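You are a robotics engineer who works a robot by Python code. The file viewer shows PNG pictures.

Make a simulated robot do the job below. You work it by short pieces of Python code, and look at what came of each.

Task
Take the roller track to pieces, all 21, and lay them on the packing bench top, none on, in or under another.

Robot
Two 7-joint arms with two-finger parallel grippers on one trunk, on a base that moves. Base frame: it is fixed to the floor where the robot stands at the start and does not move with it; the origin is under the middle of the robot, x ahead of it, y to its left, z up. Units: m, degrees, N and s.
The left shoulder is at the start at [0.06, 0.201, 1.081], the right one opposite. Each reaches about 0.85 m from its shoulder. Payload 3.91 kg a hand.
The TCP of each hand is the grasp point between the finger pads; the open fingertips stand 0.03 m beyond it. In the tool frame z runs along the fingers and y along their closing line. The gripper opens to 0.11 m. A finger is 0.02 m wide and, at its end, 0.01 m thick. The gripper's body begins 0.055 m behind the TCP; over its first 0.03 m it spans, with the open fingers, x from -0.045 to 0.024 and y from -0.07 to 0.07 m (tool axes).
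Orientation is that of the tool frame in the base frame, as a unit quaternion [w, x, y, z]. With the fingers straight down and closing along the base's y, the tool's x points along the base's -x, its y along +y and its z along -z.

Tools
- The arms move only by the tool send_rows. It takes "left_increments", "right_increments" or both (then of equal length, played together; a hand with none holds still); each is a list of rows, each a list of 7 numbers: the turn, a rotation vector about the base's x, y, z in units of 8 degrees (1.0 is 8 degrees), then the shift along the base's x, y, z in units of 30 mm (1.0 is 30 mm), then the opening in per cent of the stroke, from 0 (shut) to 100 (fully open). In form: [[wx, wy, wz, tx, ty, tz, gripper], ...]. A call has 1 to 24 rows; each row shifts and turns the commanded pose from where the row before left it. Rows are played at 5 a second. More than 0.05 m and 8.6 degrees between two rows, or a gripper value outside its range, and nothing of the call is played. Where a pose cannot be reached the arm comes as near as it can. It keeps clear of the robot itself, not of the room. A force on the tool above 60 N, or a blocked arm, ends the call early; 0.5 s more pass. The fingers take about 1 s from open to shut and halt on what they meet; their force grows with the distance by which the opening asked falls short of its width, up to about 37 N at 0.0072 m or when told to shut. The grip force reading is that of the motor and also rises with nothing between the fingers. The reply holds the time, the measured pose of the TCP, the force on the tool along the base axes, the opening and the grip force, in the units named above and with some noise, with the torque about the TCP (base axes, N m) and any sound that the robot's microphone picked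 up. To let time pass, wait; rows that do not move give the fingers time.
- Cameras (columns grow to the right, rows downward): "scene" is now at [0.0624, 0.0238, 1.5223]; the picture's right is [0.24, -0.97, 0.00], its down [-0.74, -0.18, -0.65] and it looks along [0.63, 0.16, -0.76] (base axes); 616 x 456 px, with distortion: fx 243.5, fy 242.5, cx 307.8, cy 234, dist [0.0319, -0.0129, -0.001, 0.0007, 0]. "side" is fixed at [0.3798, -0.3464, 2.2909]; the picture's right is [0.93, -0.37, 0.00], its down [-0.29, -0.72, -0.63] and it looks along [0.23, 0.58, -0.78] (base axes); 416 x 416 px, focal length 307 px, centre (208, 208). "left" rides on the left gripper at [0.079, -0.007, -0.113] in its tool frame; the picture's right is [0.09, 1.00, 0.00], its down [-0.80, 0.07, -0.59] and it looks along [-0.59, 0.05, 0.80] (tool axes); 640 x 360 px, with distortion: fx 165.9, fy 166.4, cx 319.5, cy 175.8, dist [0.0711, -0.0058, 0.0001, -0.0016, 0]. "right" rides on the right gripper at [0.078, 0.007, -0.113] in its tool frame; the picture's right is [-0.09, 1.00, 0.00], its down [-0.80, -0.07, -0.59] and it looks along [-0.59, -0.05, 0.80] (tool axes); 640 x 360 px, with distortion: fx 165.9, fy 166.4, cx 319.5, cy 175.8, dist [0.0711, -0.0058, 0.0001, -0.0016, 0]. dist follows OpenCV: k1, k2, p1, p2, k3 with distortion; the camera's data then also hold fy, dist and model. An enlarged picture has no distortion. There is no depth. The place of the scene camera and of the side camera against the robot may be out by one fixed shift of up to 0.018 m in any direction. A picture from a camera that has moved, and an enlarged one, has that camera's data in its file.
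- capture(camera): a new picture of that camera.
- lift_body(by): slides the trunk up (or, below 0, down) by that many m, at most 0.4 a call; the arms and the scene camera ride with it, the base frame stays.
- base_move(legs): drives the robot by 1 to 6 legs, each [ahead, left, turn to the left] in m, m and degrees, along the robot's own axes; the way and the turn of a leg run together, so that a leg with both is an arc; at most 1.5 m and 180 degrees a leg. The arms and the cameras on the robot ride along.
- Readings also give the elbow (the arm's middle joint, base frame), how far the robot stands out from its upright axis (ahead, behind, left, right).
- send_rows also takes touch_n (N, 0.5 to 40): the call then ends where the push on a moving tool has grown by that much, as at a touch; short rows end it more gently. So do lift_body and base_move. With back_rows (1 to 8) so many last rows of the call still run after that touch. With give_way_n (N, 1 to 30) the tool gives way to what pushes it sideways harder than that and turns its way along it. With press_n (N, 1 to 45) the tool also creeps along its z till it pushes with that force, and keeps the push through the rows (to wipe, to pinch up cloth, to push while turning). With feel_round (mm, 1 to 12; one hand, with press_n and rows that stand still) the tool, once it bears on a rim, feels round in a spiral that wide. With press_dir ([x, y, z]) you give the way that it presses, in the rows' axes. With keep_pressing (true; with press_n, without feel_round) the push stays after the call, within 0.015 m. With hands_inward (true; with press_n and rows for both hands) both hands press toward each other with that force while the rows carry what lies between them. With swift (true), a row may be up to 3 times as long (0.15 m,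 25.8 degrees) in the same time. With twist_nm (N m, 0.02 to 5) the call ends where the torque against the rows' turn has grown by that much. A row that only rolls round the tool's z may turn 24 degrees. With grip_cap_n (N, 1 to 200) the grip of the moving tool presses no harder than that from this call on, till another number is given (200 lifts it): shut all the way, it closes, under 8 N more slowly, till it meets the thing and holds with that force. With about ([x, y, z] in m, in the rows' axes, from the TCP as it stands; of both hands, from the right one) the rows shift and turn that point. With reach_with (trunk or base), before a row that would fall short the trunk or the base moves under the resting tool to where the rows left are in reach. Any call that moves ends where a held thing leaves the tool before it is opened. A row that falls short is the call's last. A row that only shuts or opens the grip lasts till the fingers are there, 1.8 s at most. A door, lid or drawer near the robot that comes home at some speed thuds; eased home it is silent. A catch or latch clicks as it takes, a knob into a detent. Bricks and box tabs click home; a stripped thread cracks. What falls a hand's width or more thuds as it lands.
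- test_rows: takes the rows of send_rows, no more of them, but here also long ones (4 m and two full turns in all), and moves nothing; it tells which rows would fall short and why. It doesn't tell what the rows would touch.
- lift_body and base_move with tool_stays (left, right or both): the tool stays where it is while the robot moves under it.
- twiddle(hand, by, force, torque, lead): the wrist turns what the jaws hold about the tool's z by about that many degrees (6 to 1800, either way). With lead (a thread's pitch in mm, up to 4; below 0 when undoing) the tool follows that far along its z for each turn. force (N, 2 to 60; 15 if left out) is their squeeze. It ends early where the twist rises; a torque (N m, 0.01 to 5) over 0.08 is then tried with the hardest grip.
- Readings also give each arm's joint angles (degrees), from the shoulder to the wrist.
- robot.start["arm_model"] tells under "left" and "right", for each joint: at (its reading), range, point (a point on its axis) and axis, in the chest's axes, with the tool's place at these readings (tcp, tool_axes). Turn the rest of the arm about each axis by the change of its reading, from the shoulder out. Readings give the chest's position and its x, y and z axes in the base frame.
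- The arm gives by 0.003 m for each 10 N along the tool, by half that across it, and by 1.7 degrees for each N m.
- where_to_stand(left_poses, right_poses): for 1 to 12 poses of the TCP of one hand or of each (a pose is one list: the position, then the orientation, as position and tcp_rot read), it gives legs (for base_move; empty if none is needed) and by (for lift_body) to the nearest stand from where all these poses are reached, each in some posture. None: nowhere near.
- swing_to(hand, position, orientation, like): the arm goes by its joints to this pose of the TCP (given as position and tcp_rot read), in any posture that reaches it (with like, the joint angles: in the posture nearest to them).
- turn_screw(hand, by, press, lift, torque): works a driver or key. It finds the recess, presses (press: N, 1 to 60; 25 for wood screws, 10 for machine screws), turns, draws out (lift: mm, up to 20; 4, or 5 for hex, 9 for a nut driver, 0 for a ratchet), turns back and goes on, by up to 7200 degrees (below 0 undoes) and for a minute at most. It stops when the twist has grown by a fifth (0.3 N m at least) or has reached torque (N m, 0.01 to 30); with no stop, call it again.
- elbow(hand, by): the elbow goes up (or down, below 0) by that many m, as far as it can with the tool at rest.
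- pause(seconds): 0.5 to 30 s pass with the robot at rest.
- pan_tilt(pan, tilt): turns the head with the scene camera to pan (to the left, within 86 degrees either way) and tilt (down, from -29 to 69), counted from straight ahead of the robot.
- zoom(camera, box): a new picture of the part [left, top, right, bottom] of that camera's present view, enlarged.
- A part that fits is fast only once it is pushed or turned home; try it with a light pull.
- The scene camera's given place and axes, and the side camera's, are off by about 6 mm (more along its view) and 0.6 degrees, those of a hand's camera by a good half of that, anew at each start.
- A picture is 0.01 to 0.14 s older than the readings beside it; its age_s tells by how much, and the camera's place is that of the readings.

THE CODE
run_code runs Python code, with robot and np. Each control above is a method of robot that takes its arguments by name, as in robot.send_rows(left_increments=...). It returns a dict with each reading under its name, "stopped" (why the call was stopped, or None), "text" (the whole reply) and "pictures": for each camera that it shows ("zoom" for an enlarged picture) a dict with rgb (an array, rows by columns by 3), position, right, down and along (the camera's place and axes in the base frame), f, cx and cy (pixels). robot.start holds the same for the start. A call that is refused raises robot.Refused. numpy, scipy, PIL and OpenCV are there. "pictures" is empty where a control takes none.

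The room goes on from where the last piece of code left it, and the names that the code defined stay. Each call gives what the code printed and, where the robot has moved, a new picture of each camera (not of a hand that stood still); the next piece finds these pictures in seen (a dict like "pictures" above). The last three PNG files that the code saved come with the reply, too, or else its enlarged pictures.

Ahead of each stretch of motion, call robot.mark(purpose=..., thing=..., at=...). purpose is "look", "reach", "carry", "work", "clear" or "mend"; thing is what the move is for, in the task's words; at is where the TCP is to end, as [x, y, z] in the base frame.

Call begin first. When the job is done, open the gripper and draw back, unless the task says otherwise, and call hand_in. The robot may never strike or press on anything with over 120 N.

Request:
begin()

```text
The code runs in /workdir/runs/start0.
clock: 0.0
left_position: [0.379, 0.3083, 1.1649]
left_tcp_rot: [-0.001, -0.001, 1.0, 0.0]
left_force: [-0.3, -0.3, -0.2]
left_torque: [-0.04, -0.02, 0.01]
left_width: 0.11
left_finger_force: 0.0
left_joint angles: [0.2, 1.0, 0.1, 94.4, -20.1, 84.9, 1.8]
left_elbow: [0.0659, 0.3153, 1.3977]
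right_position: [0.3766, 0.0231, 1.1979]
right_tcp_rot: [0.0, 0.001, 1.0, 0.0]
right_force: [0.4, -0.2, 0.3]
right_torque: [-0.02, 0.0, -0.05]
right_width: 0.1099
right_finger_force: 0.0
right_joint angles: [-50.5, 26.0, -7.2, 78.7, -11.2, 89.5, 45.1]
right_elbow: [0.157, -0.1989, 1.4082]
trunk travel left (down, up): [-0.525, 0.065]
robot x, y, heading: [0.0037, -0.001, -0.1]
stands out: [0.429, 0.287, 0.379, 0.298]
chest position: [0.0013, 0.0015, 1.0802]
chest axes: [[1.0, 0.0, -0.0013], [0.0, 1.0, -0.0008], [0.0013, 0.0008, 1.0]]
head pan, tilt: [14.1, 49.3]
at 0 s; pictures: scene, right, left, side
```

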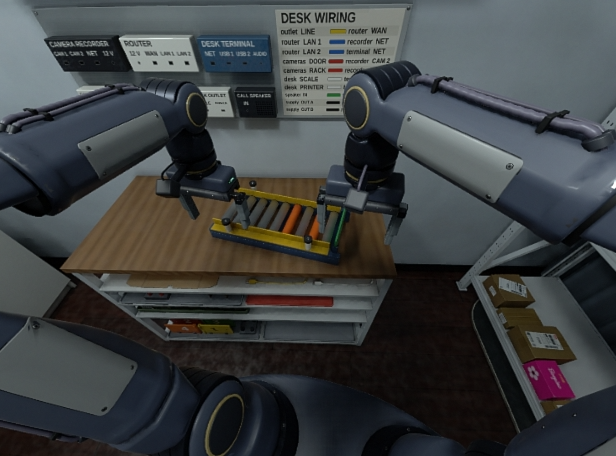

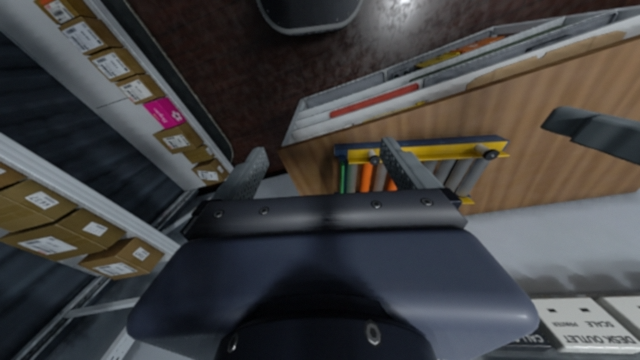

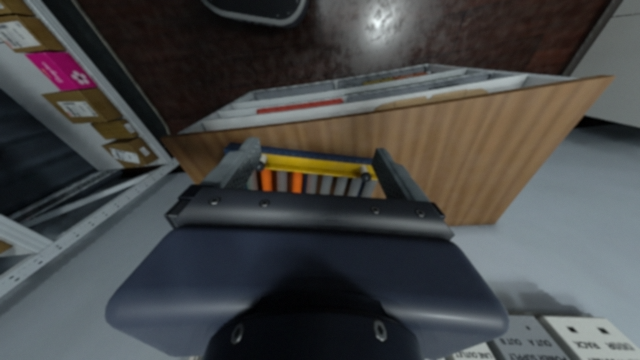

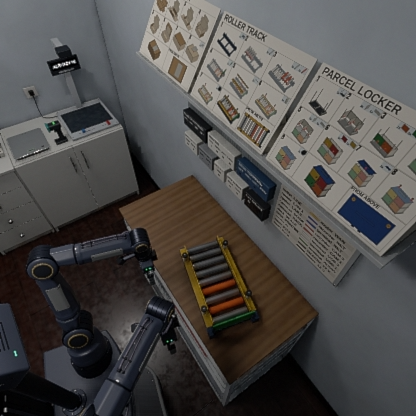

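```python
from PIL import Image
import cv2
def sv(p,name):
    Image.fromarray(p['rgb']).save(name)
r=robot.zoom(camera='side',box=[180,10,320,150]); sv(r['pictures']['zoom'],'a.png'); print(r['text'], r['pictures']['zoom']['rgb'].shape)
r=robot.zoom(camera='side',box=[165,230,275,340]); sv(r['pictures']['zoom'],'b.png')
r=robot.zoom(camera='scene',box=[200,165,360,285]); sv(r['pictures']['zoom'],'c.png');print(r['text'], r['pictures']['zoom']['rgb'].shape)
print(robot.start.keys())
```

```text
2.97 times; it has an f, cx and cy of its own (416, 416, 3)
3.79 times; it has an f, cx and cy of its own (456, 616, 3)
dict_keys(['stopped', 'text', 'clock', 'left_position', 'left_tcp_rot', 'left_force', 'left_torque', 'left_width', 'left_finger_force', 'left_joint angles', 'left_elbow', 'right_position', 'right_tcp_rot', 'right_force', 'right_torque', 'right_width', 'right_finger_force', 'right_joint angles', 'right_elbow', 'trunk travel left (down, up)', 'robot x, y, heading', 'stands out', 'chest position', 'chest axes', 'head pan, tilt', 'pictures', 'arm_model'])
at 0 s; pictures: a.png, b.png, c.png
```

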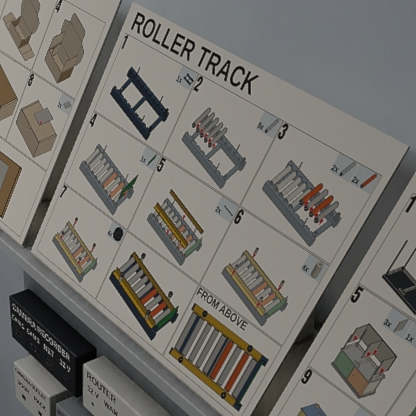

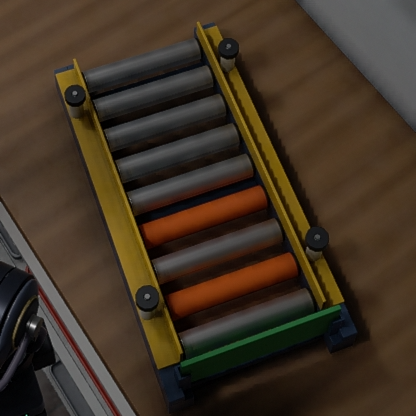

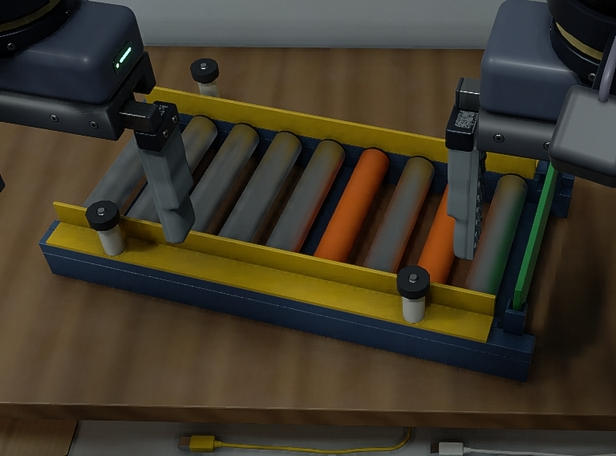

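```python
def zz(cam,box,name,scale=2):
    r=robot.zoom(camera=cam,box=box); p=r['pictures']['zoom']
    im=Image.fromarray(p['rgb']); im=im.resize((im.width*scale,im.height*scale),Image.LANCZOS); im.save(name); return p
zz('side',[207,18,267,78],'a.png')
zz('side',[250,45,315,110],'b.png')
zz('side',[190,60,260,130],'c.png')
```

```text
at 0 s; pictures: a.png, b.png, c.png
```

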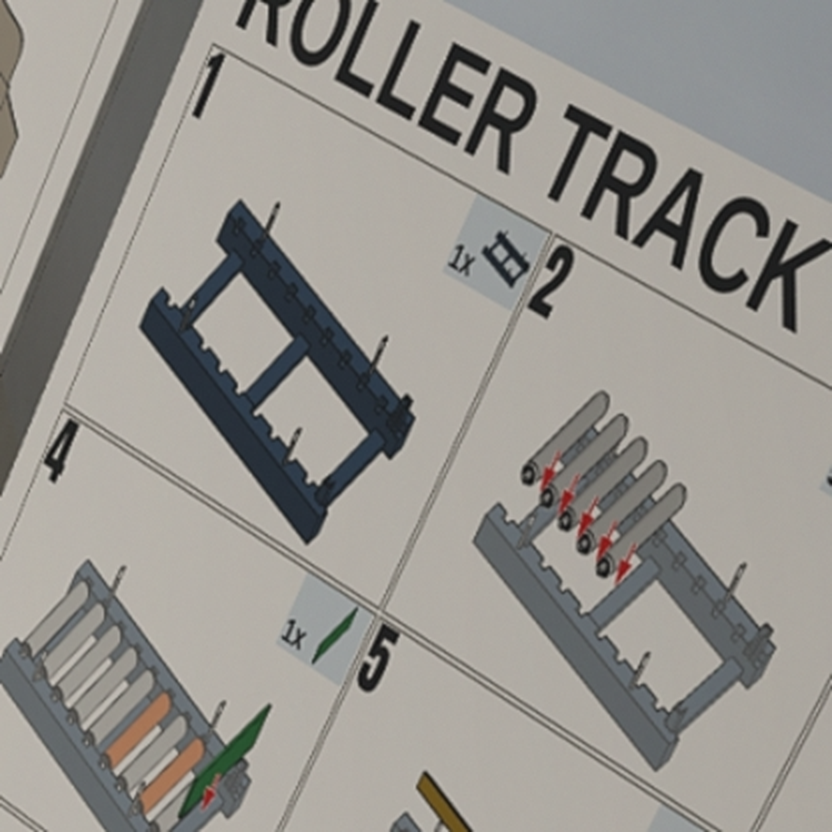

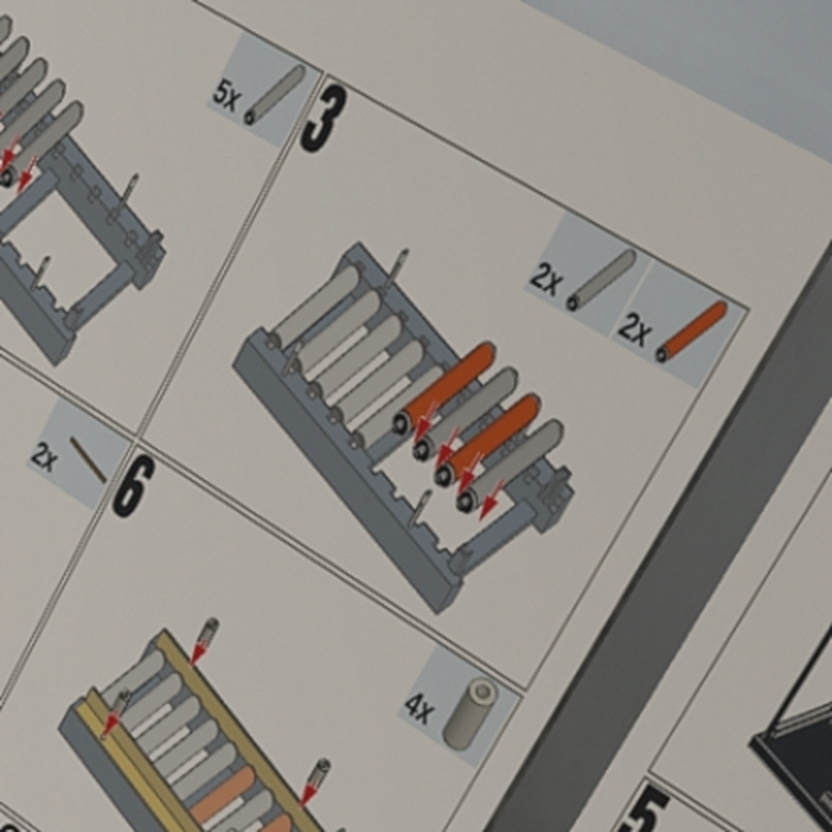

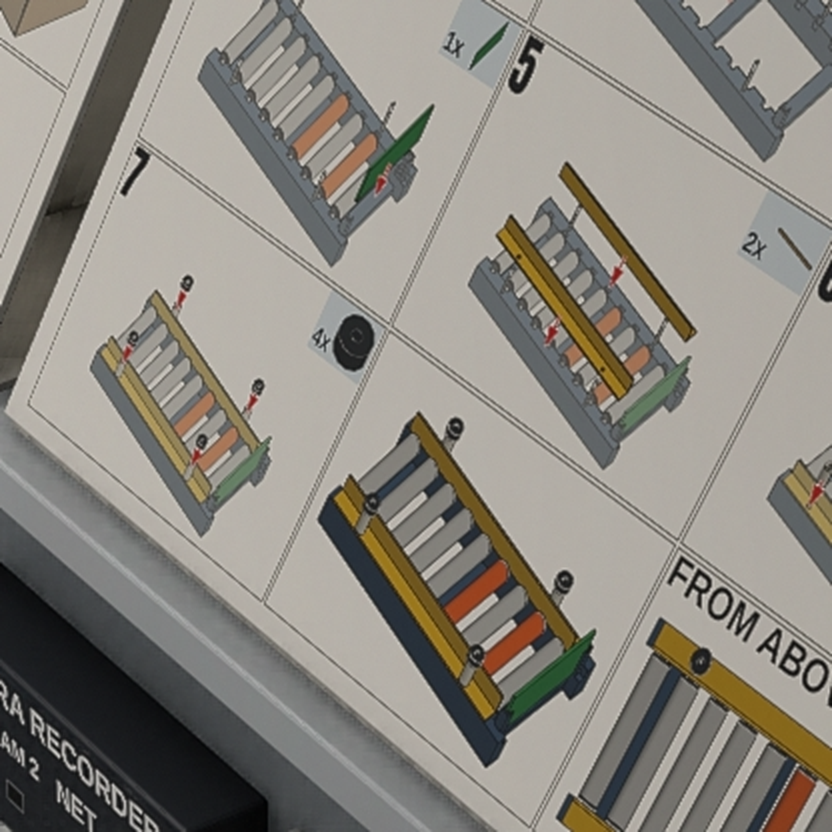

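```python
P={}
P['s1']=zz('scene',[205,175,285,255],'a.png',2)
P['s2']=zz('scene',[275,195,355,275],'b.png',2)
P['d1']=zz('side',[170,230,240,300],'c.png',2)
for k,p in P.items(): print(k,{a:(b if a!='rgb' else b.shape) for a,b in p.items()})
print(robot.start['arm_model'])
for k,p in robot.start['pictures'].items(): print(k,{a:(b if a!='rgb' else b.shape) for a,b in p.items()})
```

```text
s1 {'position': array([0.0624, 0.0238, 1.5223]), 'right': array([ 2.433e-01, -9.700e-01,  4.000e-04]), 'down': array([-0.7361, -0.1849, -0.6511]), 'along': array([ 0.6317,  0.1581, -0.759 ]), 'f': 1383.1, 'cx': 663.3, 'cy': 335.6, 'age_s': 0.093, 'rgb': (456, 616, 3)}
s2 {'position': array([0.0624, 0.0238, 1.5223]), 'right': array([ 2.433e-01, -9.700e-01,  4.000e-04]), 'down': array([-0.7361, -0.1849, -0.6511]), 'along': array([ 0.6317,  0.1581, -0.759 ]), 'f': 1383.1, 'cx': 267.2, 'cy': 221.8, 'age_s': 0.093, 'rgb': (456, 616, 3)}
d1 {'position': array([ 0.3798, -0.3464,  2.2909]), 'right': array([ 0.9291, -0.3698,  0.    ]), 'down': array([-0.2885, -0.7248, -0.6257]), 'along': array([ 0.2314,  0.5814, -0.78  ]), 'f': 1826.9, 'cx': 225.8, 'cy': -130.7, 'age_s': 0.117, 'rgb': (416, 416, 3)}
{'left': {'at': [0.19, 0.98, 0.12, 94.37, -20.14, 84.94, 1.78], 'range': [[-129.0, 129.0], [-84.0, 118.0], [-147.0, 147.0], [2.0, 152.0], [-164.0, 164.0], [-115.0, 115.0], [-172.0, 172.0]], 'point': [[0.0588, 0.1455, -0.1508], [0.0586, 0.2006, 0.0005], [0.0602, 0.2353, 0.0957], [0.064, 0.3162, 0.318], [0.1634, 0.3132, 0.3093], [0.3747, 0.3066, 0.291], [0.3748, 0.3067, 0.221]], 'axis': [[-0.0012, 0.3422, 0.9396], [-0.003, 0.9396, -0.3422], [-0.0159, -0.3422, -0.9395], [-0.0008, 0.9396, -0.3422], [-0.9958, 0.0308, 0.0867], [0.0309, 0.9995, 0.0008], [-0.0016, -0.0007, 1.0]], 'slides': [False, False,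 False, False, False, False, False], 'tcp': [0.375, 0.3068, 0.0859], 'tool_axes': [[-1.0, 0.0, -0.0016], [0.0, 1.0, 0.0007], [0.0016, 0.0007, -1.0]]}, 'right': {'at': [-50.46, 26.01, -7.19, 78.68, -11.24, 89.53, 45.06], 'range': [[-129.0, 129.0], [-84.0, 118.0], [-147.0, 147.0], [2.0, 152.0], [-164.0, 164.0], [-115.0, 115.0], [-172.0, 172.0]], 'point': [[0.0588, -0.1469, -0.151], [0.0586, -0.2022, 0.0001], [0.0868, -0.2013, 0.0975], [0.1525, -0.1993, 0.3248], [0.223, -0.1286, 0.3242], [0.3728, 0.0216, 0.3228], [0.373, 0.0217, 0.2528]], 'axis': [[0.0012, 0.3436, -0.9391], [-0.7714, 0.5979, 0.2178], [0.2779, 0.0087, 0.9606], [-0.6937, 0.6935, 0.1944], [0.7061, 0.7081, -0.0064], [-0.7081, 0.7061, -0.0006], [0.0018, 0.0009, -1.0]], 'slides': [False, False, False, False, False, False, False], 'tcp': [0.3732, 0.0218, 0.1178], 'tool_axes': [[-1.0, -0.0004, -0.0018], [-0.0004, 1.0, 0.0009], [0.0018, 0.0009, -1.0]]}}
scene {'position': array([0.0624, 0.0238, 1.5223]), 'right': array([ 2.433e-01, -9.700e-01,  4.000e-04]), 'down': array([-0.7361, -0.1849, -0.6511]), 'along': array([ 0.6317,  0.1581, -0.759 ]), 'f': 243.5, 'cx': 307.8, 'cy': 234.0, 'fy': 242.5, 'dist': array([ 0.0319, -0.0129, -0.001 ,  0.0007,  0.    ]), 'model': 'radial', 'age_s': 0.093, 'rgb': (456, 616, 3)}
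right {'position': array([0.2986, 0.0313, 1.312 ]), 'right': array([ 0.0882,  0.9961, -0.0016]), 'down': array([ 0.8023, -0.0701,  0.5929]), 'along': array([ 0.5904, -0.0535, -0.8054]), 'f': 165.9, 'cx': 319.5, 'cy': 175.8, 'fy': 166.4, 'dist': array([ 0.0711, -0.0058,  0.0001, -0.0016,  0.    ]), 'model': 'radial', 'age_s': 0.106, 'rgb': (360, 640, 3)}
left {'position': array([0.3004, 0.301 , 1.2769]), 'right': array([-8.790e-02,  9.961e-01, -7.000e-04]), 'down': array([0.8021, 0.0713, 0.5929]), 'along': array([ 0.5907,  0.0516, -0.8052]), 'f': 165.9, 'cx': 319.5, 'cy': 175.8, 'fy': 166.4, 'dist': array([ 0.0711, -0.0058,  0.0001, -0.0016,  0.    ]), 'model': 'radial', 'age_s': 0.094, 'rgb': (360, 640, 3)}
side {'position': array([ 0.3798, -0.3464,  2.2909]), 'right': array([ 0.9291, -0.3698,  0.    ]), 'down': array([-0.2885, -0.7248, -0.6257]), 'along': array([ 0.2314,  0.5814, -0.78  ]), 'f': 307.4, 'cx': 208.0, 'cy': 208.0, 'age_s': 0.117, 'rgb': (416, 416, 3)}
at 0 s; pictures: a.png, b.png, c.png
```

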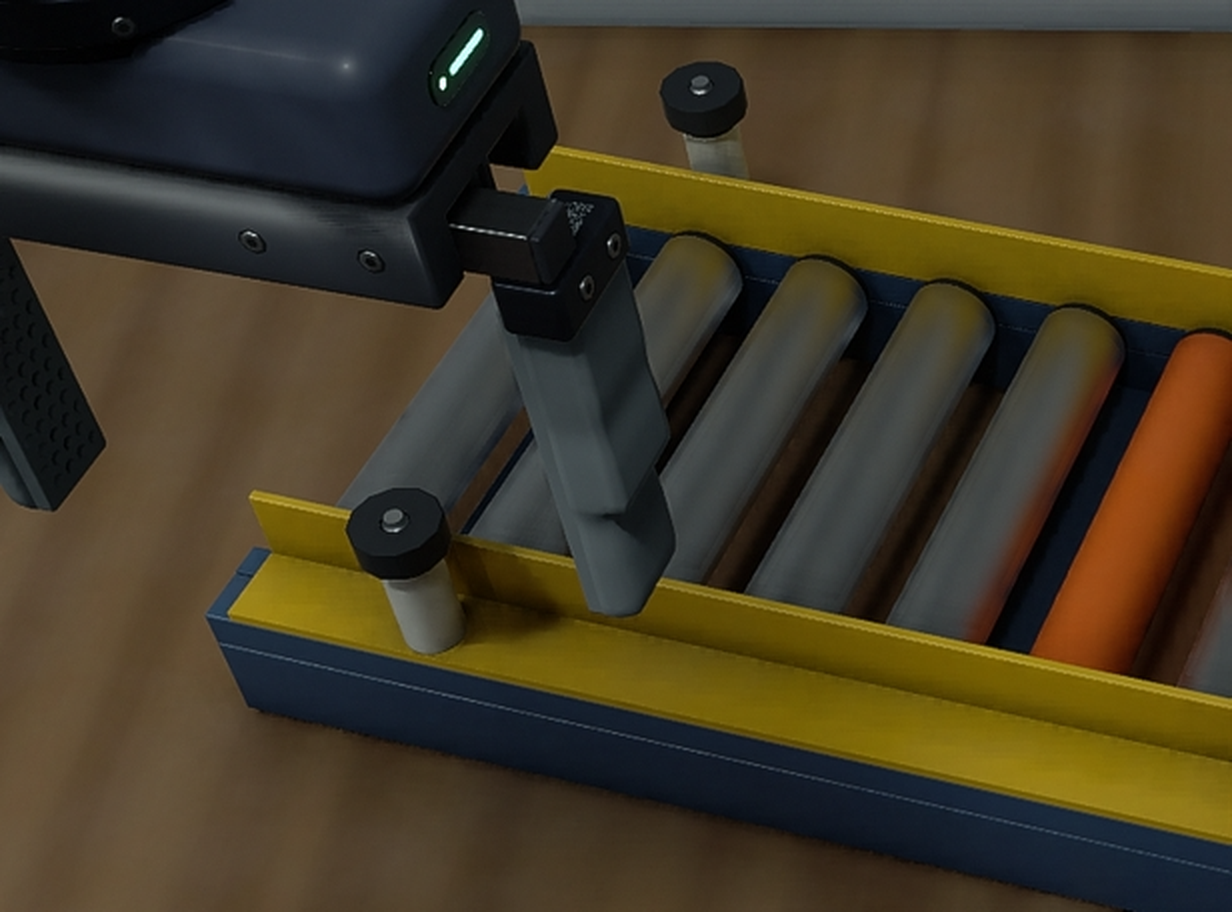

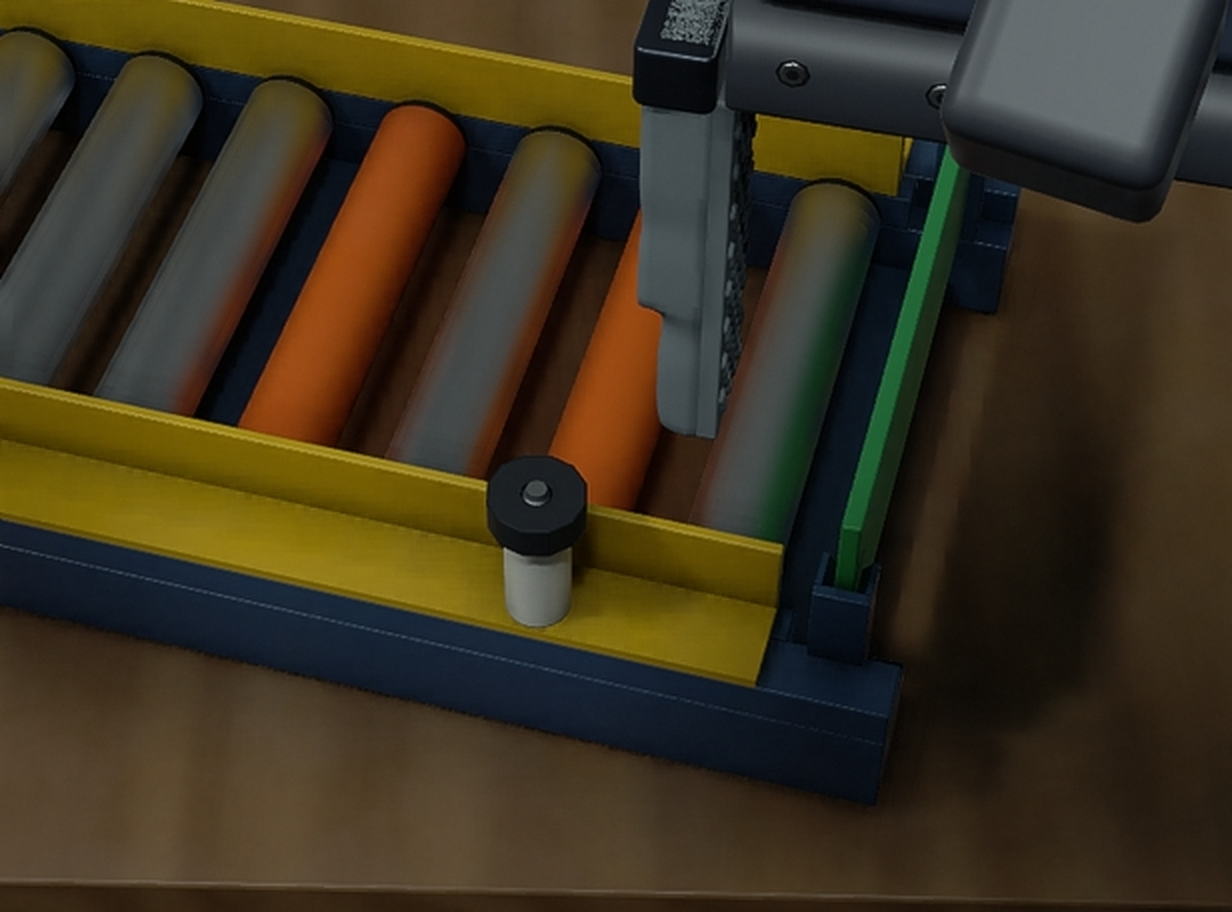

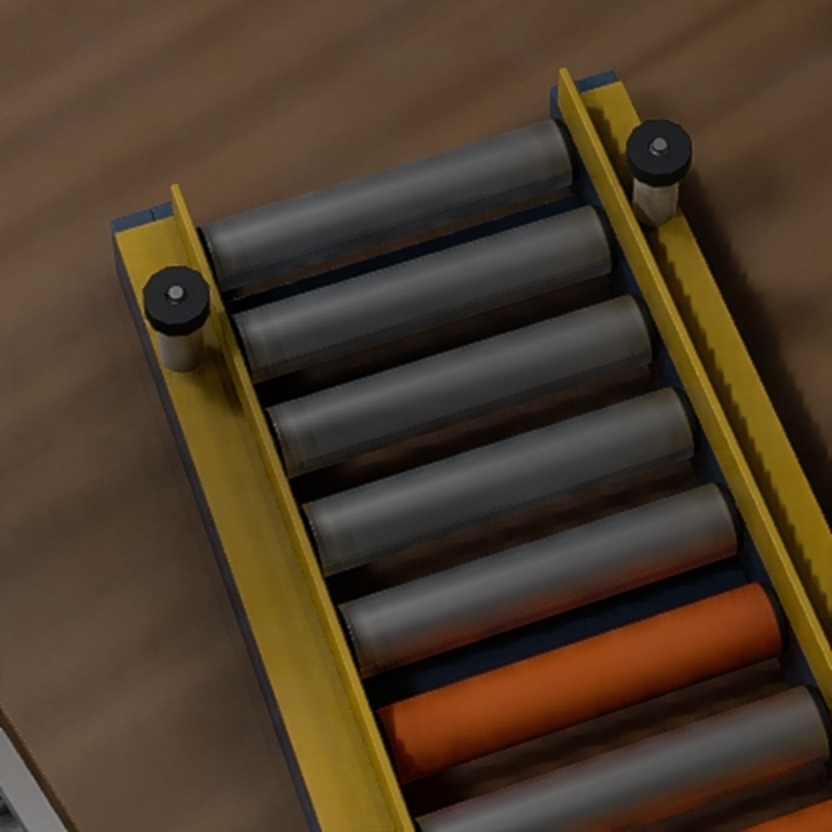

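```python
P['d2']=zz('side',[195,270,265,340],'a.png',2)
P['r1']=zz('right',[330,120,520,227],'b.png',2)
P['l1']=zz('left',[220,120,400,221],'c.png',2)
def ray(p,u,v,s=1):
    u=(u+0.5)/s-0.5; v=(v+0.5)/s-0.5
    if 'dist' in p:
        K=np.array([[p['f'],0,p['cx']],[0,p['fy'],p['cy']],[0,0,1]])
        x,y=cv2.undistortPointsIter(np.array([[[u,v]]],float),K,p['dist'],None,None,(cv2.TERM_CRITERIA_COUNT,50,0))[0,0]
    else: x=(u-p['cx'])/p['f']; y=(v-p['cy'])/p['f']
    d=p['along']+x*p['right']+y*p['down']
    return np.array(p['position']),d/np.linalg.norm(d)
def tri(*rays):
    A=np.zeros((3,3));b=np.zeros(3)
    for o,d in rays:
        M=np.eye(3)-np.outer(d,d);A+=M;b+=M@o
    X=np.linalg.solve(A,b)
    return X.round(4),[round(float(np.linalg.norm((np.eye(3)-np.outer(d,d))@(X-o))),4) for o,d in rays]
def onz(r,z):
    o,d=r; return (o+d*(z-o[2])/d[2]).round(4)
def proj(p,X,s=1):
    X=np.atleast_2d(X)-p['position']
    x=X@p['right']/(X@p['along']); y=X@p['down']/(X@p['along'])
    if 'dist' in p:
        k1,k2,p1,p2,k3=p['dist']; r2=x*x+y*y; c=1+k1*r2+k2*r2**2+k3*r2**3
        x,y=x*c+2*p1*x*y+p2*(r2+2*x*x), y*c+p1*(r2+2*y*y)+2*p2*x*y
    uv=np.c_[p['f']*x+p['cx'],p.get('fy',p['f'])*y+p['cy']]
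    return (uv+0.5)*s-0.5
print(tri(ray(P['s1'],394,517,2),ray(P['d1'],176,292,2)))
print(tri(ray(P['s1'],701,82,2),ray(P['d1'],659,144,2)))
print(tri(ray(P['s1'],251,492,2),ray(P['d1'],175,186,2)))
print(tri(ray(P['s1'],207,615,2),ray(P['d1'],112,222,2)))
```

```text
(array([0.5658, 0.4454, 0.9063]), [0.0007, 0.0007])
(array([0.7907, 0.4372, 0.9061]), [0.0007, 0.0007])
(array([0.5867, 0.5133, 0.8794]), [0.0012, 0.0012])
(array([0.5584, 0.5247, 0.8474]), [0.0008, 0.0008])
at 0 s; pictures: a.png, b.png, c.png
```

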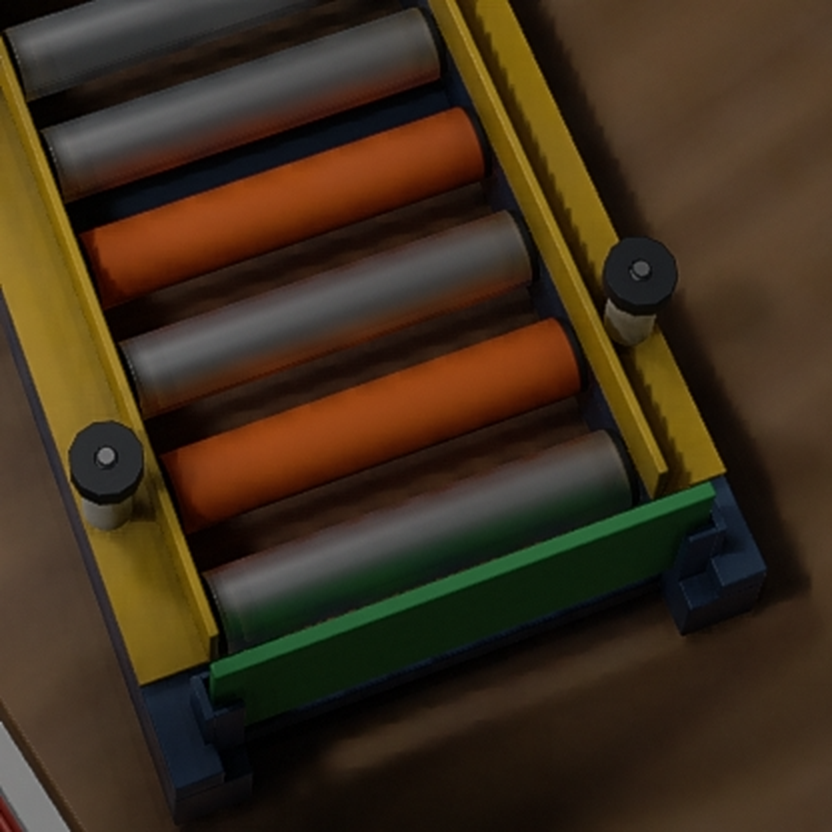

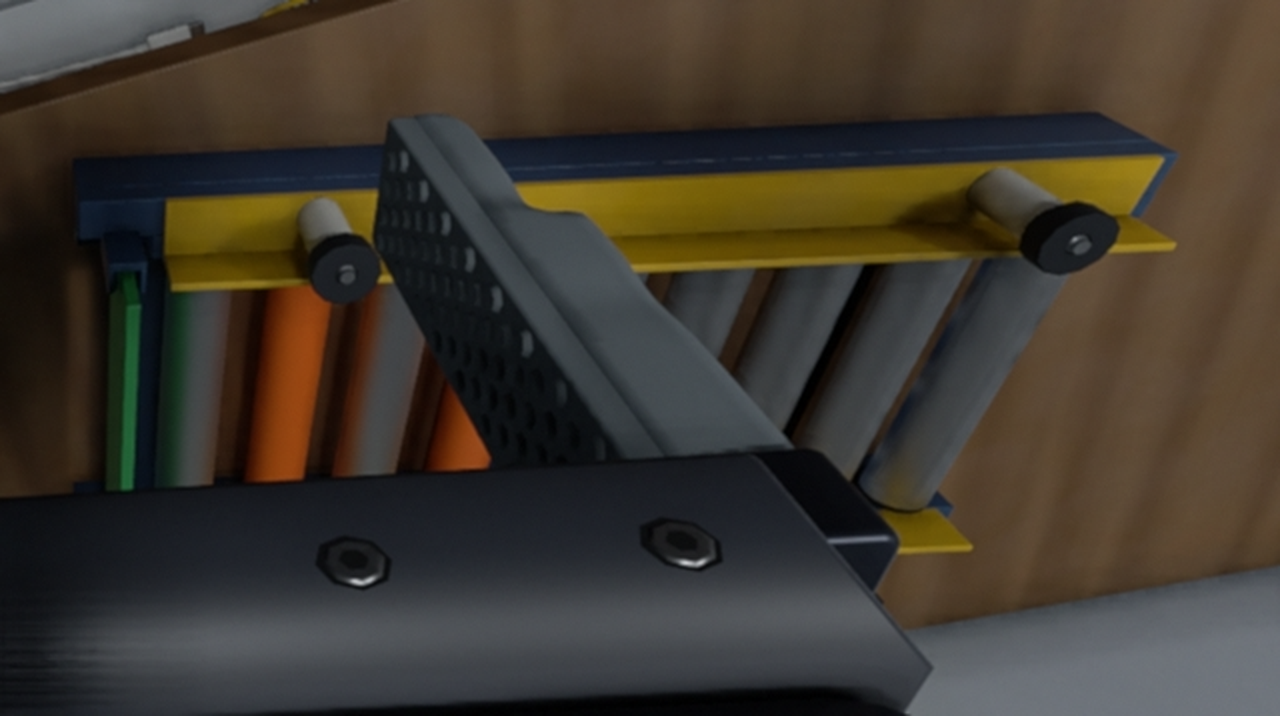

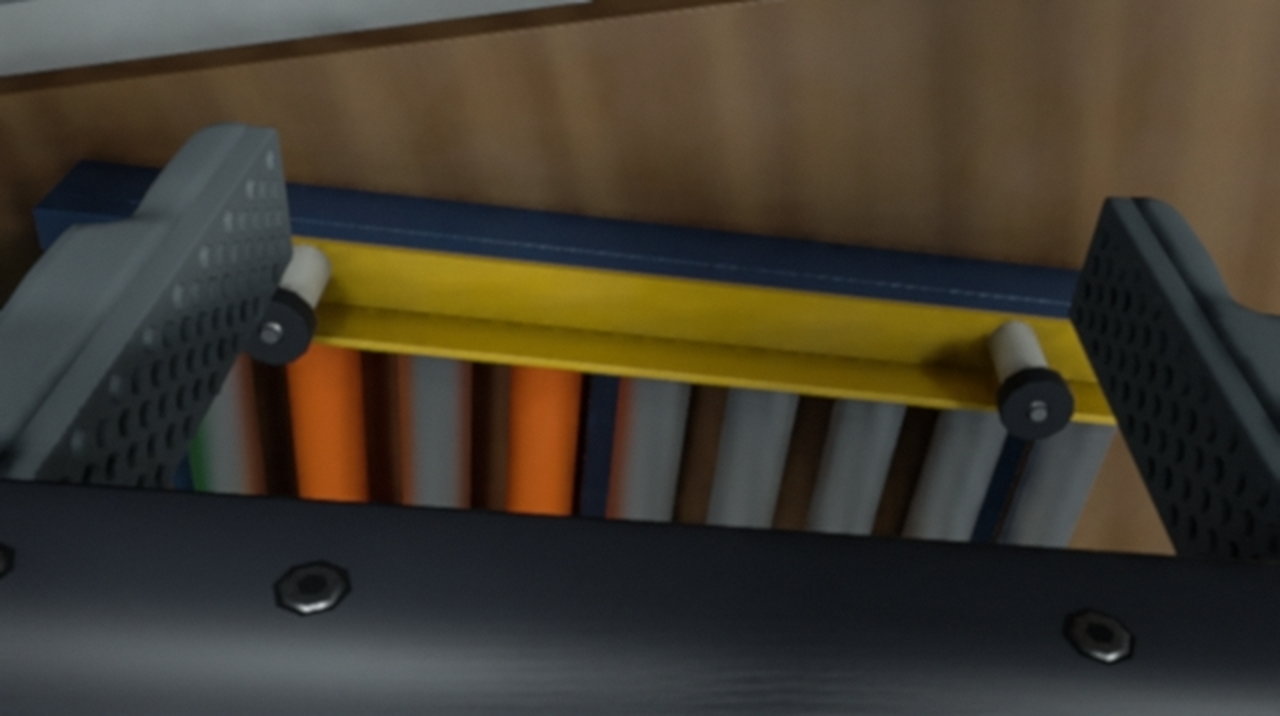

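```python
A=[ray(P['s1'],394,517,2),ray(P['d1'],176,292,2),ray(P['r1'],1080,243,2),ray(P['l1'],1038,411,2)]
B=[ray(P['s2'],537,490,2),ray(P['d2'],105,456,2),ray(P['r1'],347,274,2),ray(P['l1'],271,333,2)]
for R in (A,B):
    print(tri(*R),tri(R[0],R[1]),tri(R[2],R[3]),tri(R[0],R[2],R[3]))
print('stud far right',onz(ray(P['d2'],641,269,2),0.906),onz(ray(P['d2'],105,456,2),0.906))
print('frame bottom corner',tri(ray(P['s2'],875,804,2),ray(P['d2'],177,822,2)), tri(ray(P['s2'],875,804,2),ray(P['r1'],74,159,2),ray(P['l1'],83,162,2)))
print('frame top corner',tri(ray(P['s2'],890,716,2),ray(P['d2'],172,793,2)), tri(ray(P['s2'],890,716,2),ray(P['r1'],79,202,2),ray(P['l1'],36,210,2)))
print('green top near',tri(ray(P['s2'],851,528,2),ray(P['d2'],214,668,2)))
print('rail top right',tri(ray(P['s2'],781,545,2),ray(P['d2'],214,638,2)))
print('rail flange right',tri(ray(P['s2'],757,680,2),ray(P['d2'],139,685,2)))
P['d0']=zz('side',[105,160,345,400],'a.png',3)
P['s0']=zz('scene',[50,150,420,350],'b.png',2)
```

```text
(array([0.563 , 0.4478, 0.913 ]), [0.0051, 0.0066, 0.0068, 0.0048]) (array([0.5658, 0.4454, 0.9063]), [0.0007, 0.0007]) (array([0.5597, 0.4506, 0.919 ]), [0.0007, 0.0007]) (array([0.5592, 0.4468, 0.9181]), [0.0071, 0.0036, 0.0037])
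(array([0.5594, 0.1556, 0.9017]), [0.0078, 0.0084, 0.0107, 0.0046]) (array([0.5547, 0.1455, 0.9101]), [0.001, 0.001]) (array([0.5544, 0.1636, 0.9112]), [0.0002, 0.0002]) (array([0.5603, 0.1581, 0.9029]), [0.0101, 0.0081, 0.0023])
stud far right [0.7806 0.1376 0.906 ] [0.555 0.146 0.906]
frame bottom corner (array([0.5412, 0.0362, 0.8083]), [0.0002, 0.0002]) (array([0.5501, 0.048 , 0.7947]), [0.0115, 0.0107, 0.0012])
frame top corner (array([0.5384, 0.035 , 0.8579]), [0.0014, 0.0014]) (array([0.5506, 0.0477, 0.8402]), [0.0111, 0.0102, 0.0011])
green top near (array([0.5634, 0.056 , 0.9096]), [0.0006, 0.0006])
rail top right (array([0.5713, 0.0749, 0.8851]), [0.0021, 0.0021])
rail flange right (array([0.541 , 0.0755, 0.8592]), [0.0008, 0.0008])
at 0 s; pictures: a.png, b.png
```

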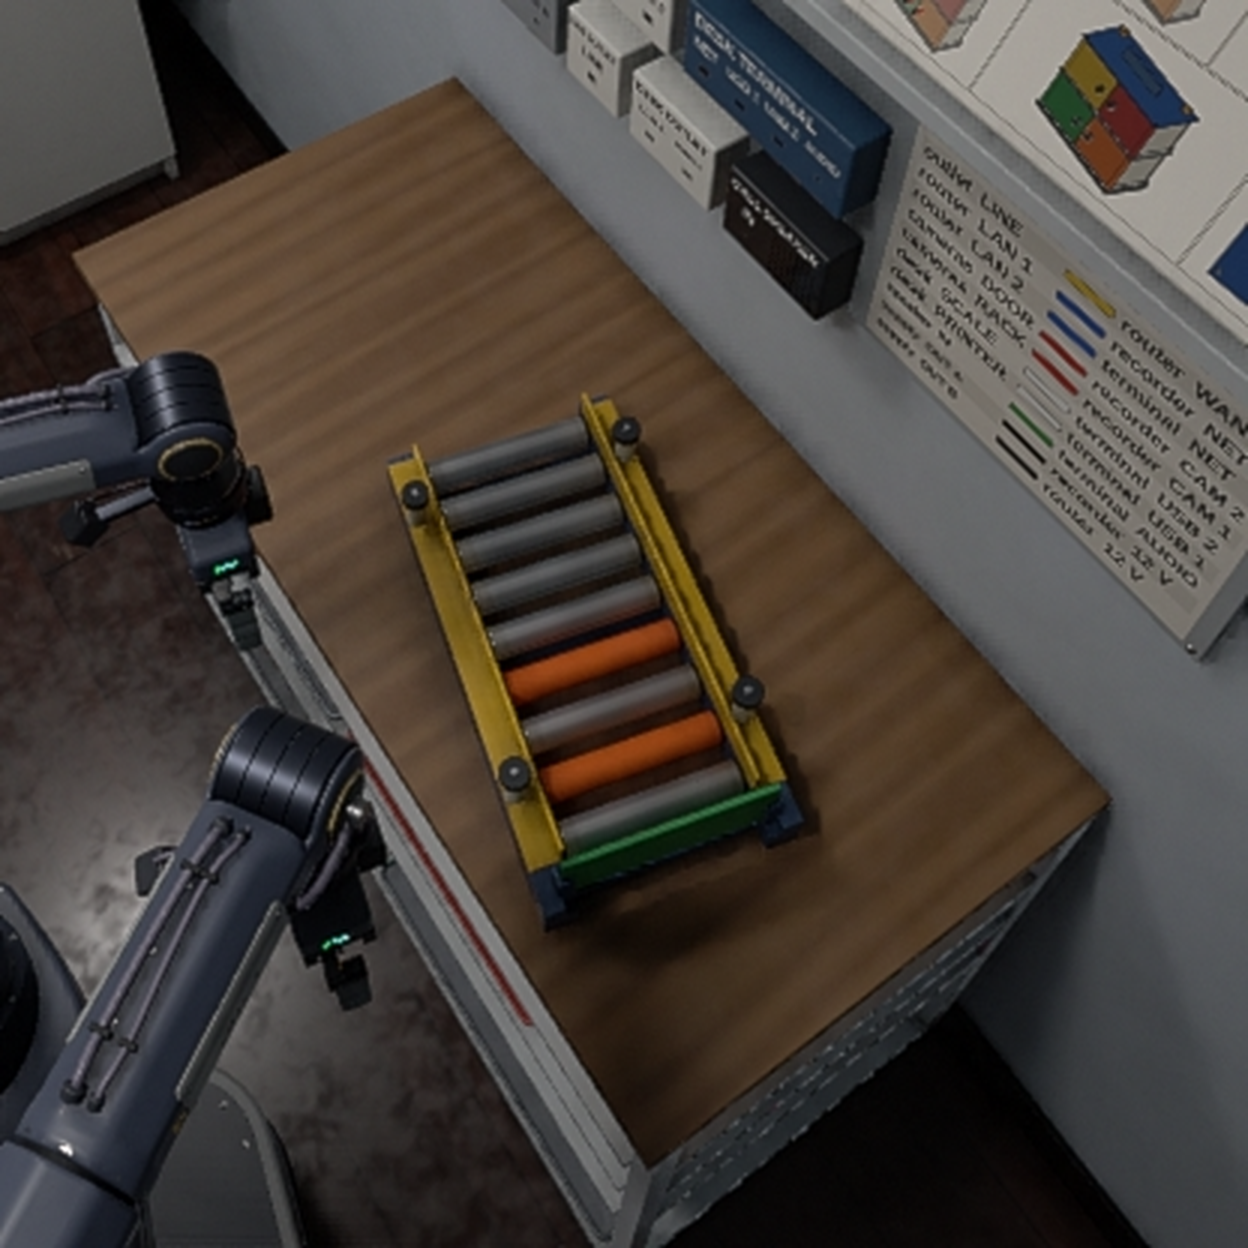

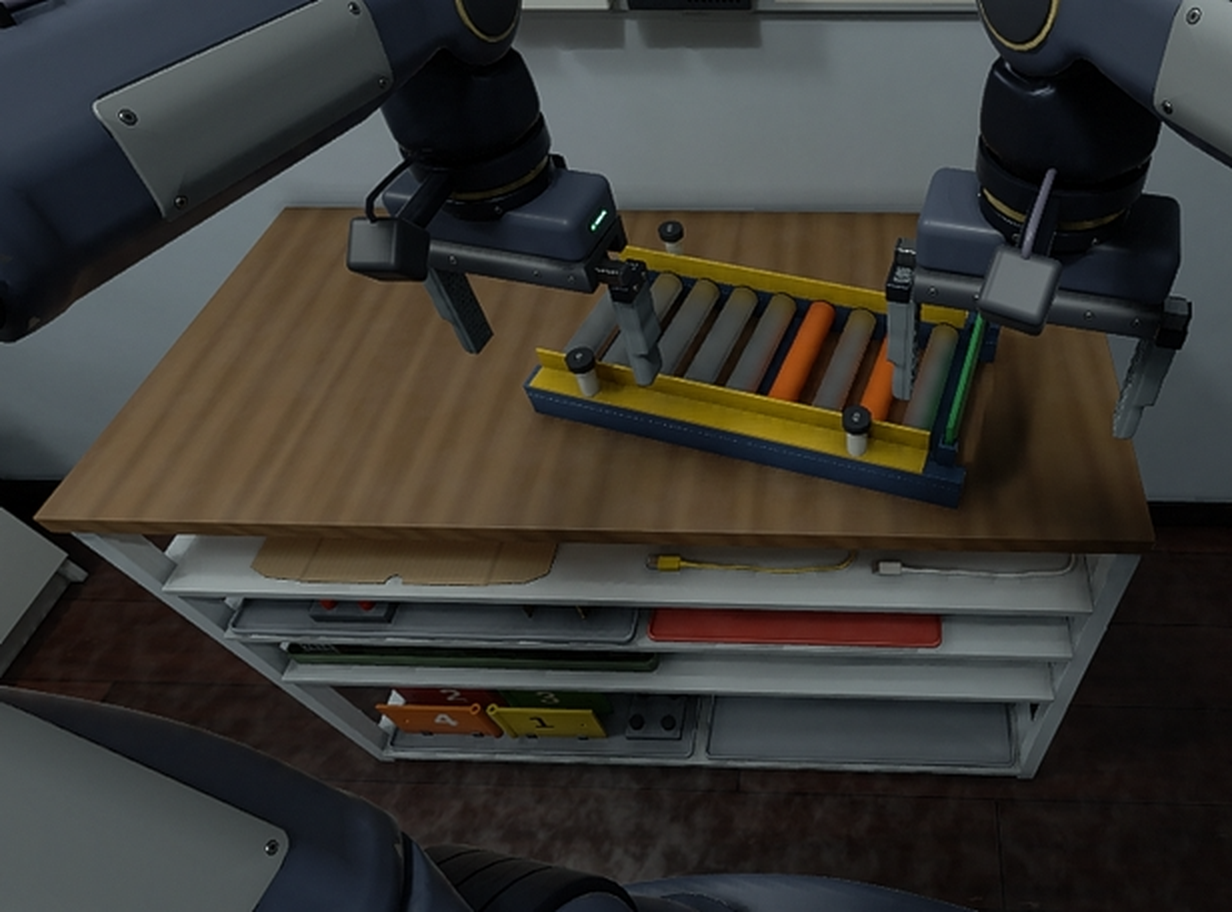

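```python
print(tri(ray(P['d0'],455,78,3),ray(P['s0'],285,208,2)))
print(tri(ray(P['d0'],73,257,3),ray(P['s0'],35,518,2)))
print(tri(ray(P['d0'],651,1166,3),ray(P['s0'],1155,540,2)))
print(onz(ray(P['d0'],1108,801,3),0.81))
print(tri(ray(P['d0'],73,257,3),ray(robot.start['pictures']['left'],614,76)))
print(tri(ray(P['d0'],651,1166,3),ray(robot.start['pictures']['left'],162,137),ray(robot.start['pictures']['right'],277,151)))
P['sL']=zz('scene',[170,170,260,237],'a.png',2)
P['sR']=zz('scene',[305,185,415,266],'b.png',2)
P['dL']=zz('side',[125,250,195,360],'c.png',3)
for h,k in (('left','sL'),('right','sR')):
    T=np.array(robot.start[h+'_position'])
    for sy in (1,-1):
        print(h,sy,proj(P[k],[T+[dx,sy*0.055,-0.03] for dx in (-0.01,0.01)],2).round().tolist(),proj(P['dL'],[T+[dx,sy*0.055,-0.03] for dx in (-0.01,0.01)],3).round().tolist())
```

```text
(array([0.8335, 1.0852, 0.7883]), [0.0004, 0.0004])
(array([0.305 , 0.9635, 0.7961]), [0.0001, 0.0001])
(array([ 0.5535, -0.1631,  0.8062]), [0.0011, 0.0011])
[ 1.0704 -0.0495  0.81  ]
(array([0.3102, 0.9404, 0.821 ]), [0.004, 0.004])
(array([ 0.5623, -0.1538,  0.7773]), [0.0089, 0.0019, 0.0093])
left 1 [[312.0, 648.0], [376.0, 566.0]] [[445.0, 88.0], [497.0, 71.0]]
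left -1 [[934.0, 770.0], [986.0, 681.0]] [[522.0, 340.0], [576.0, 321.0]]
right 1 [[158.0, 532.0], [182.0, 450.0]] [[642.0, 767.0], [702.0, 744.0]]
right -1 [[807.0, 655.0], [815.0, 565.0]] [[745.0, 1105.0], [808.0, 1080.0]]
at 0 s; pictures: a.png, b.png, c.png
```

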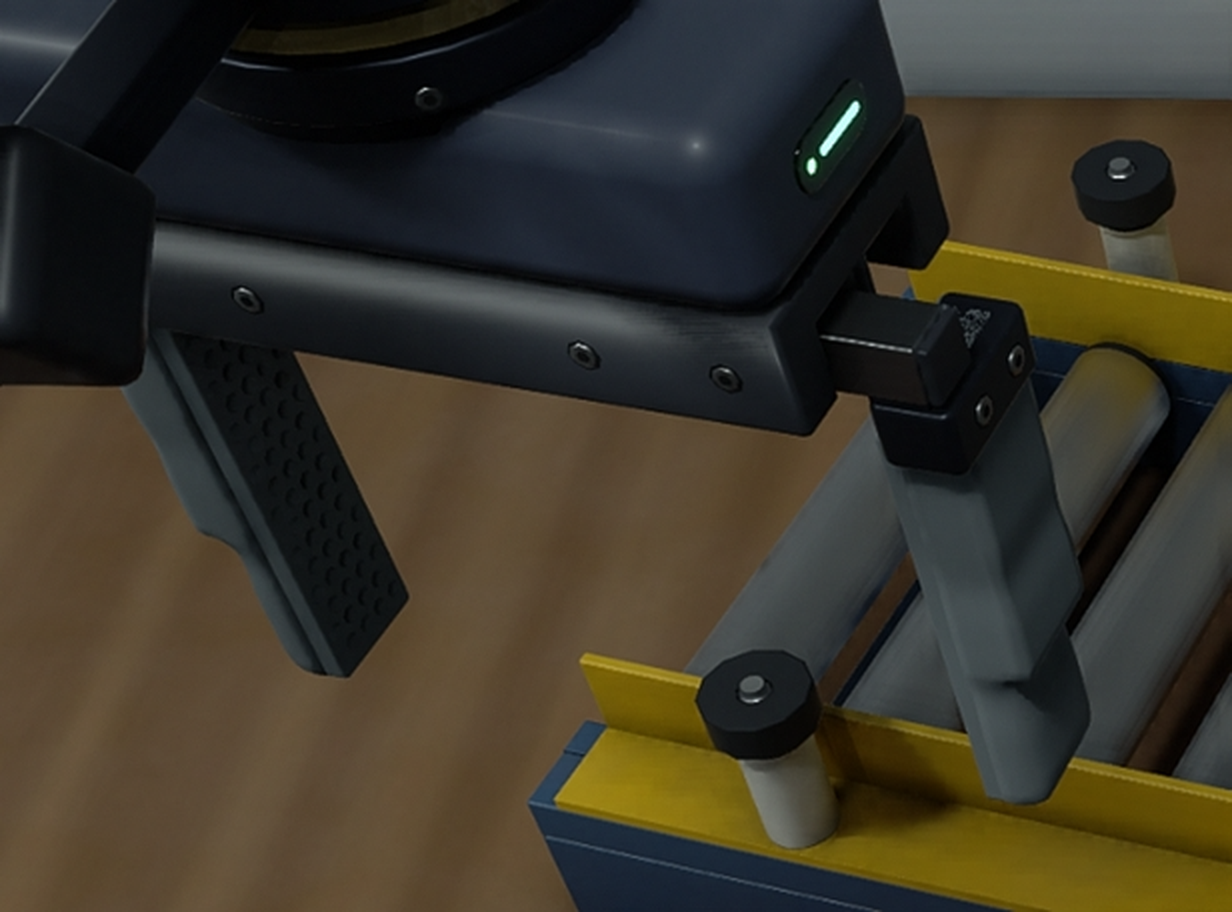

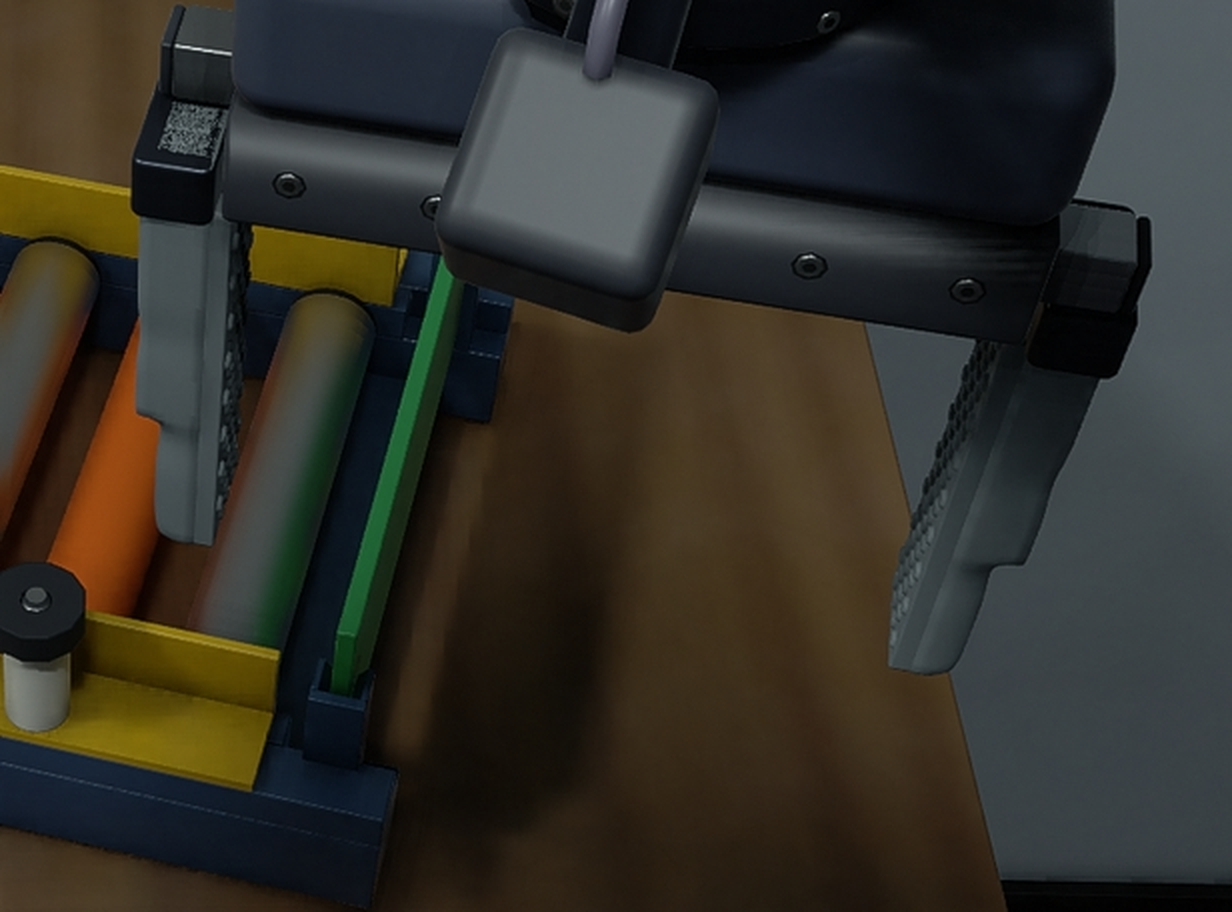

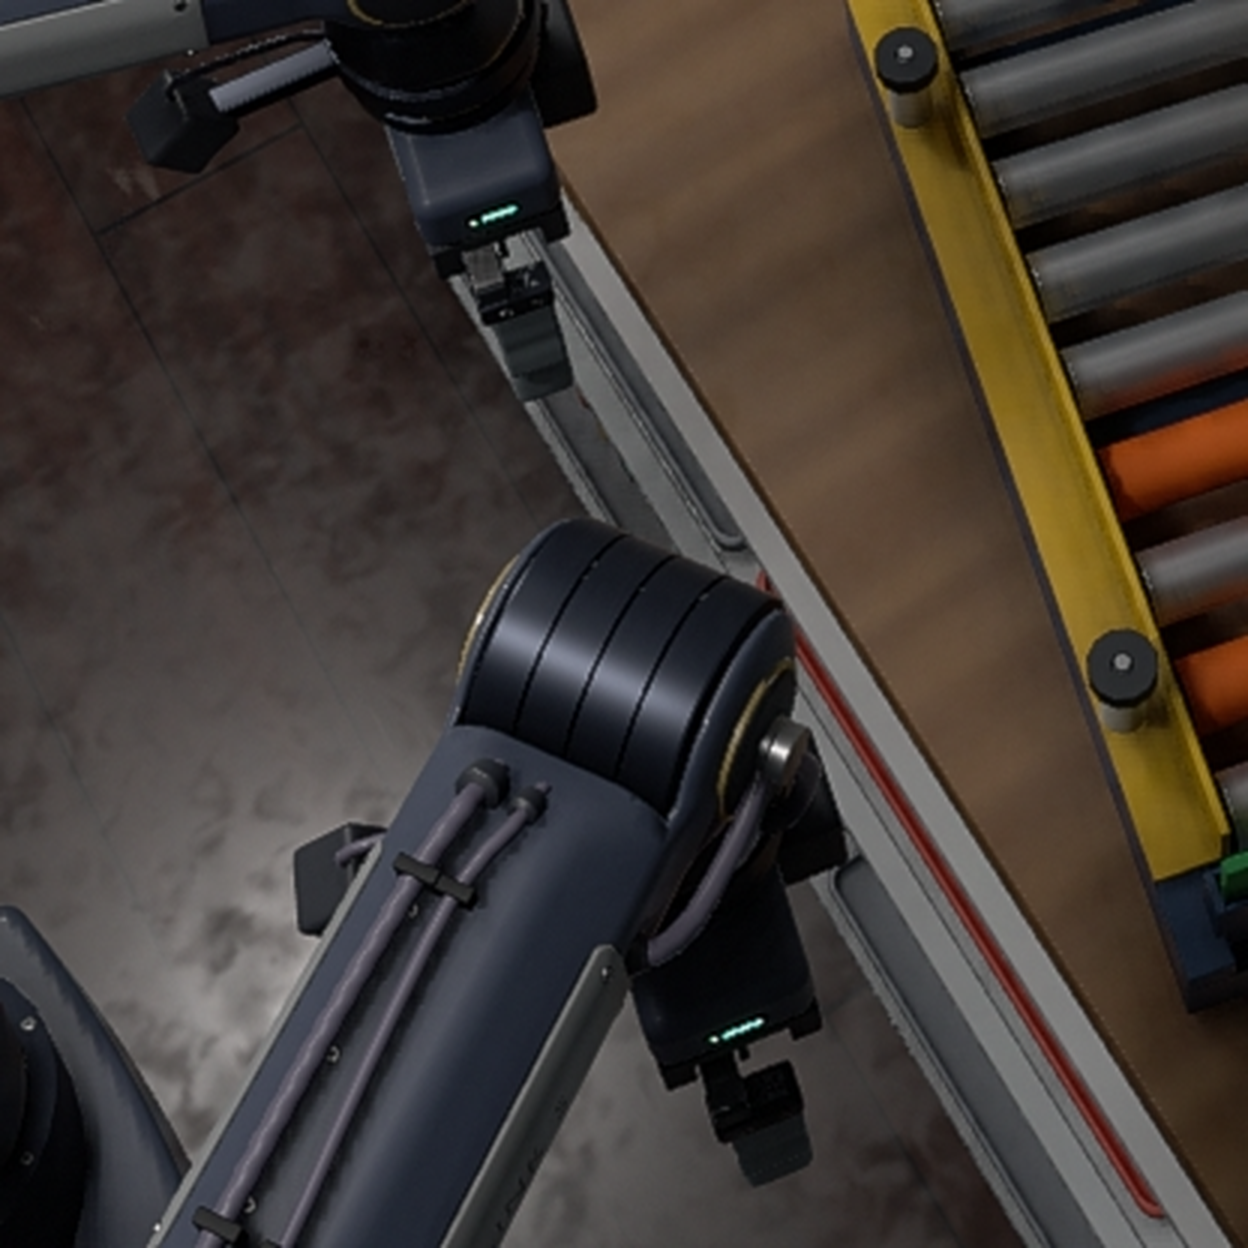

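```python
P['r2']=zz('right',[200,120,440,255],'a.png',2)
P['l2']=zz('left',[200,120,440,255],'b.png',2)
P['r3']=zz('right',[200,0,440,135],'c.png',2)
for h,k in (('right','r2'),('left','l2')):
    T=np.array(robot.start[h+'_position'])
    for sy in (1,-1):
        print(h,sy,proj(P[k],[T+[dx,sy*0.055,-0.03] for dx in (-0.01,0.01)],2).round().tolist())
print(robot.start['left_position'],robot.start['left_tcp_rot'])
```

```text
right 1 [[943.0, 99.0], [931.0, 200.0]]
right -1 [[318.0, 150.0], [349.0, 244.0]]
left 1 [[953.0, 158.0], [922.0, 252.0]]
left -1 [[322.0, 107.0], [335.0, 208.0]]
[0.379, 0.3083, 1.1649] [-0.001, -0.001, 1.0, 0.0]
at 0 s; pictures: a.png, b.png, c.png
```

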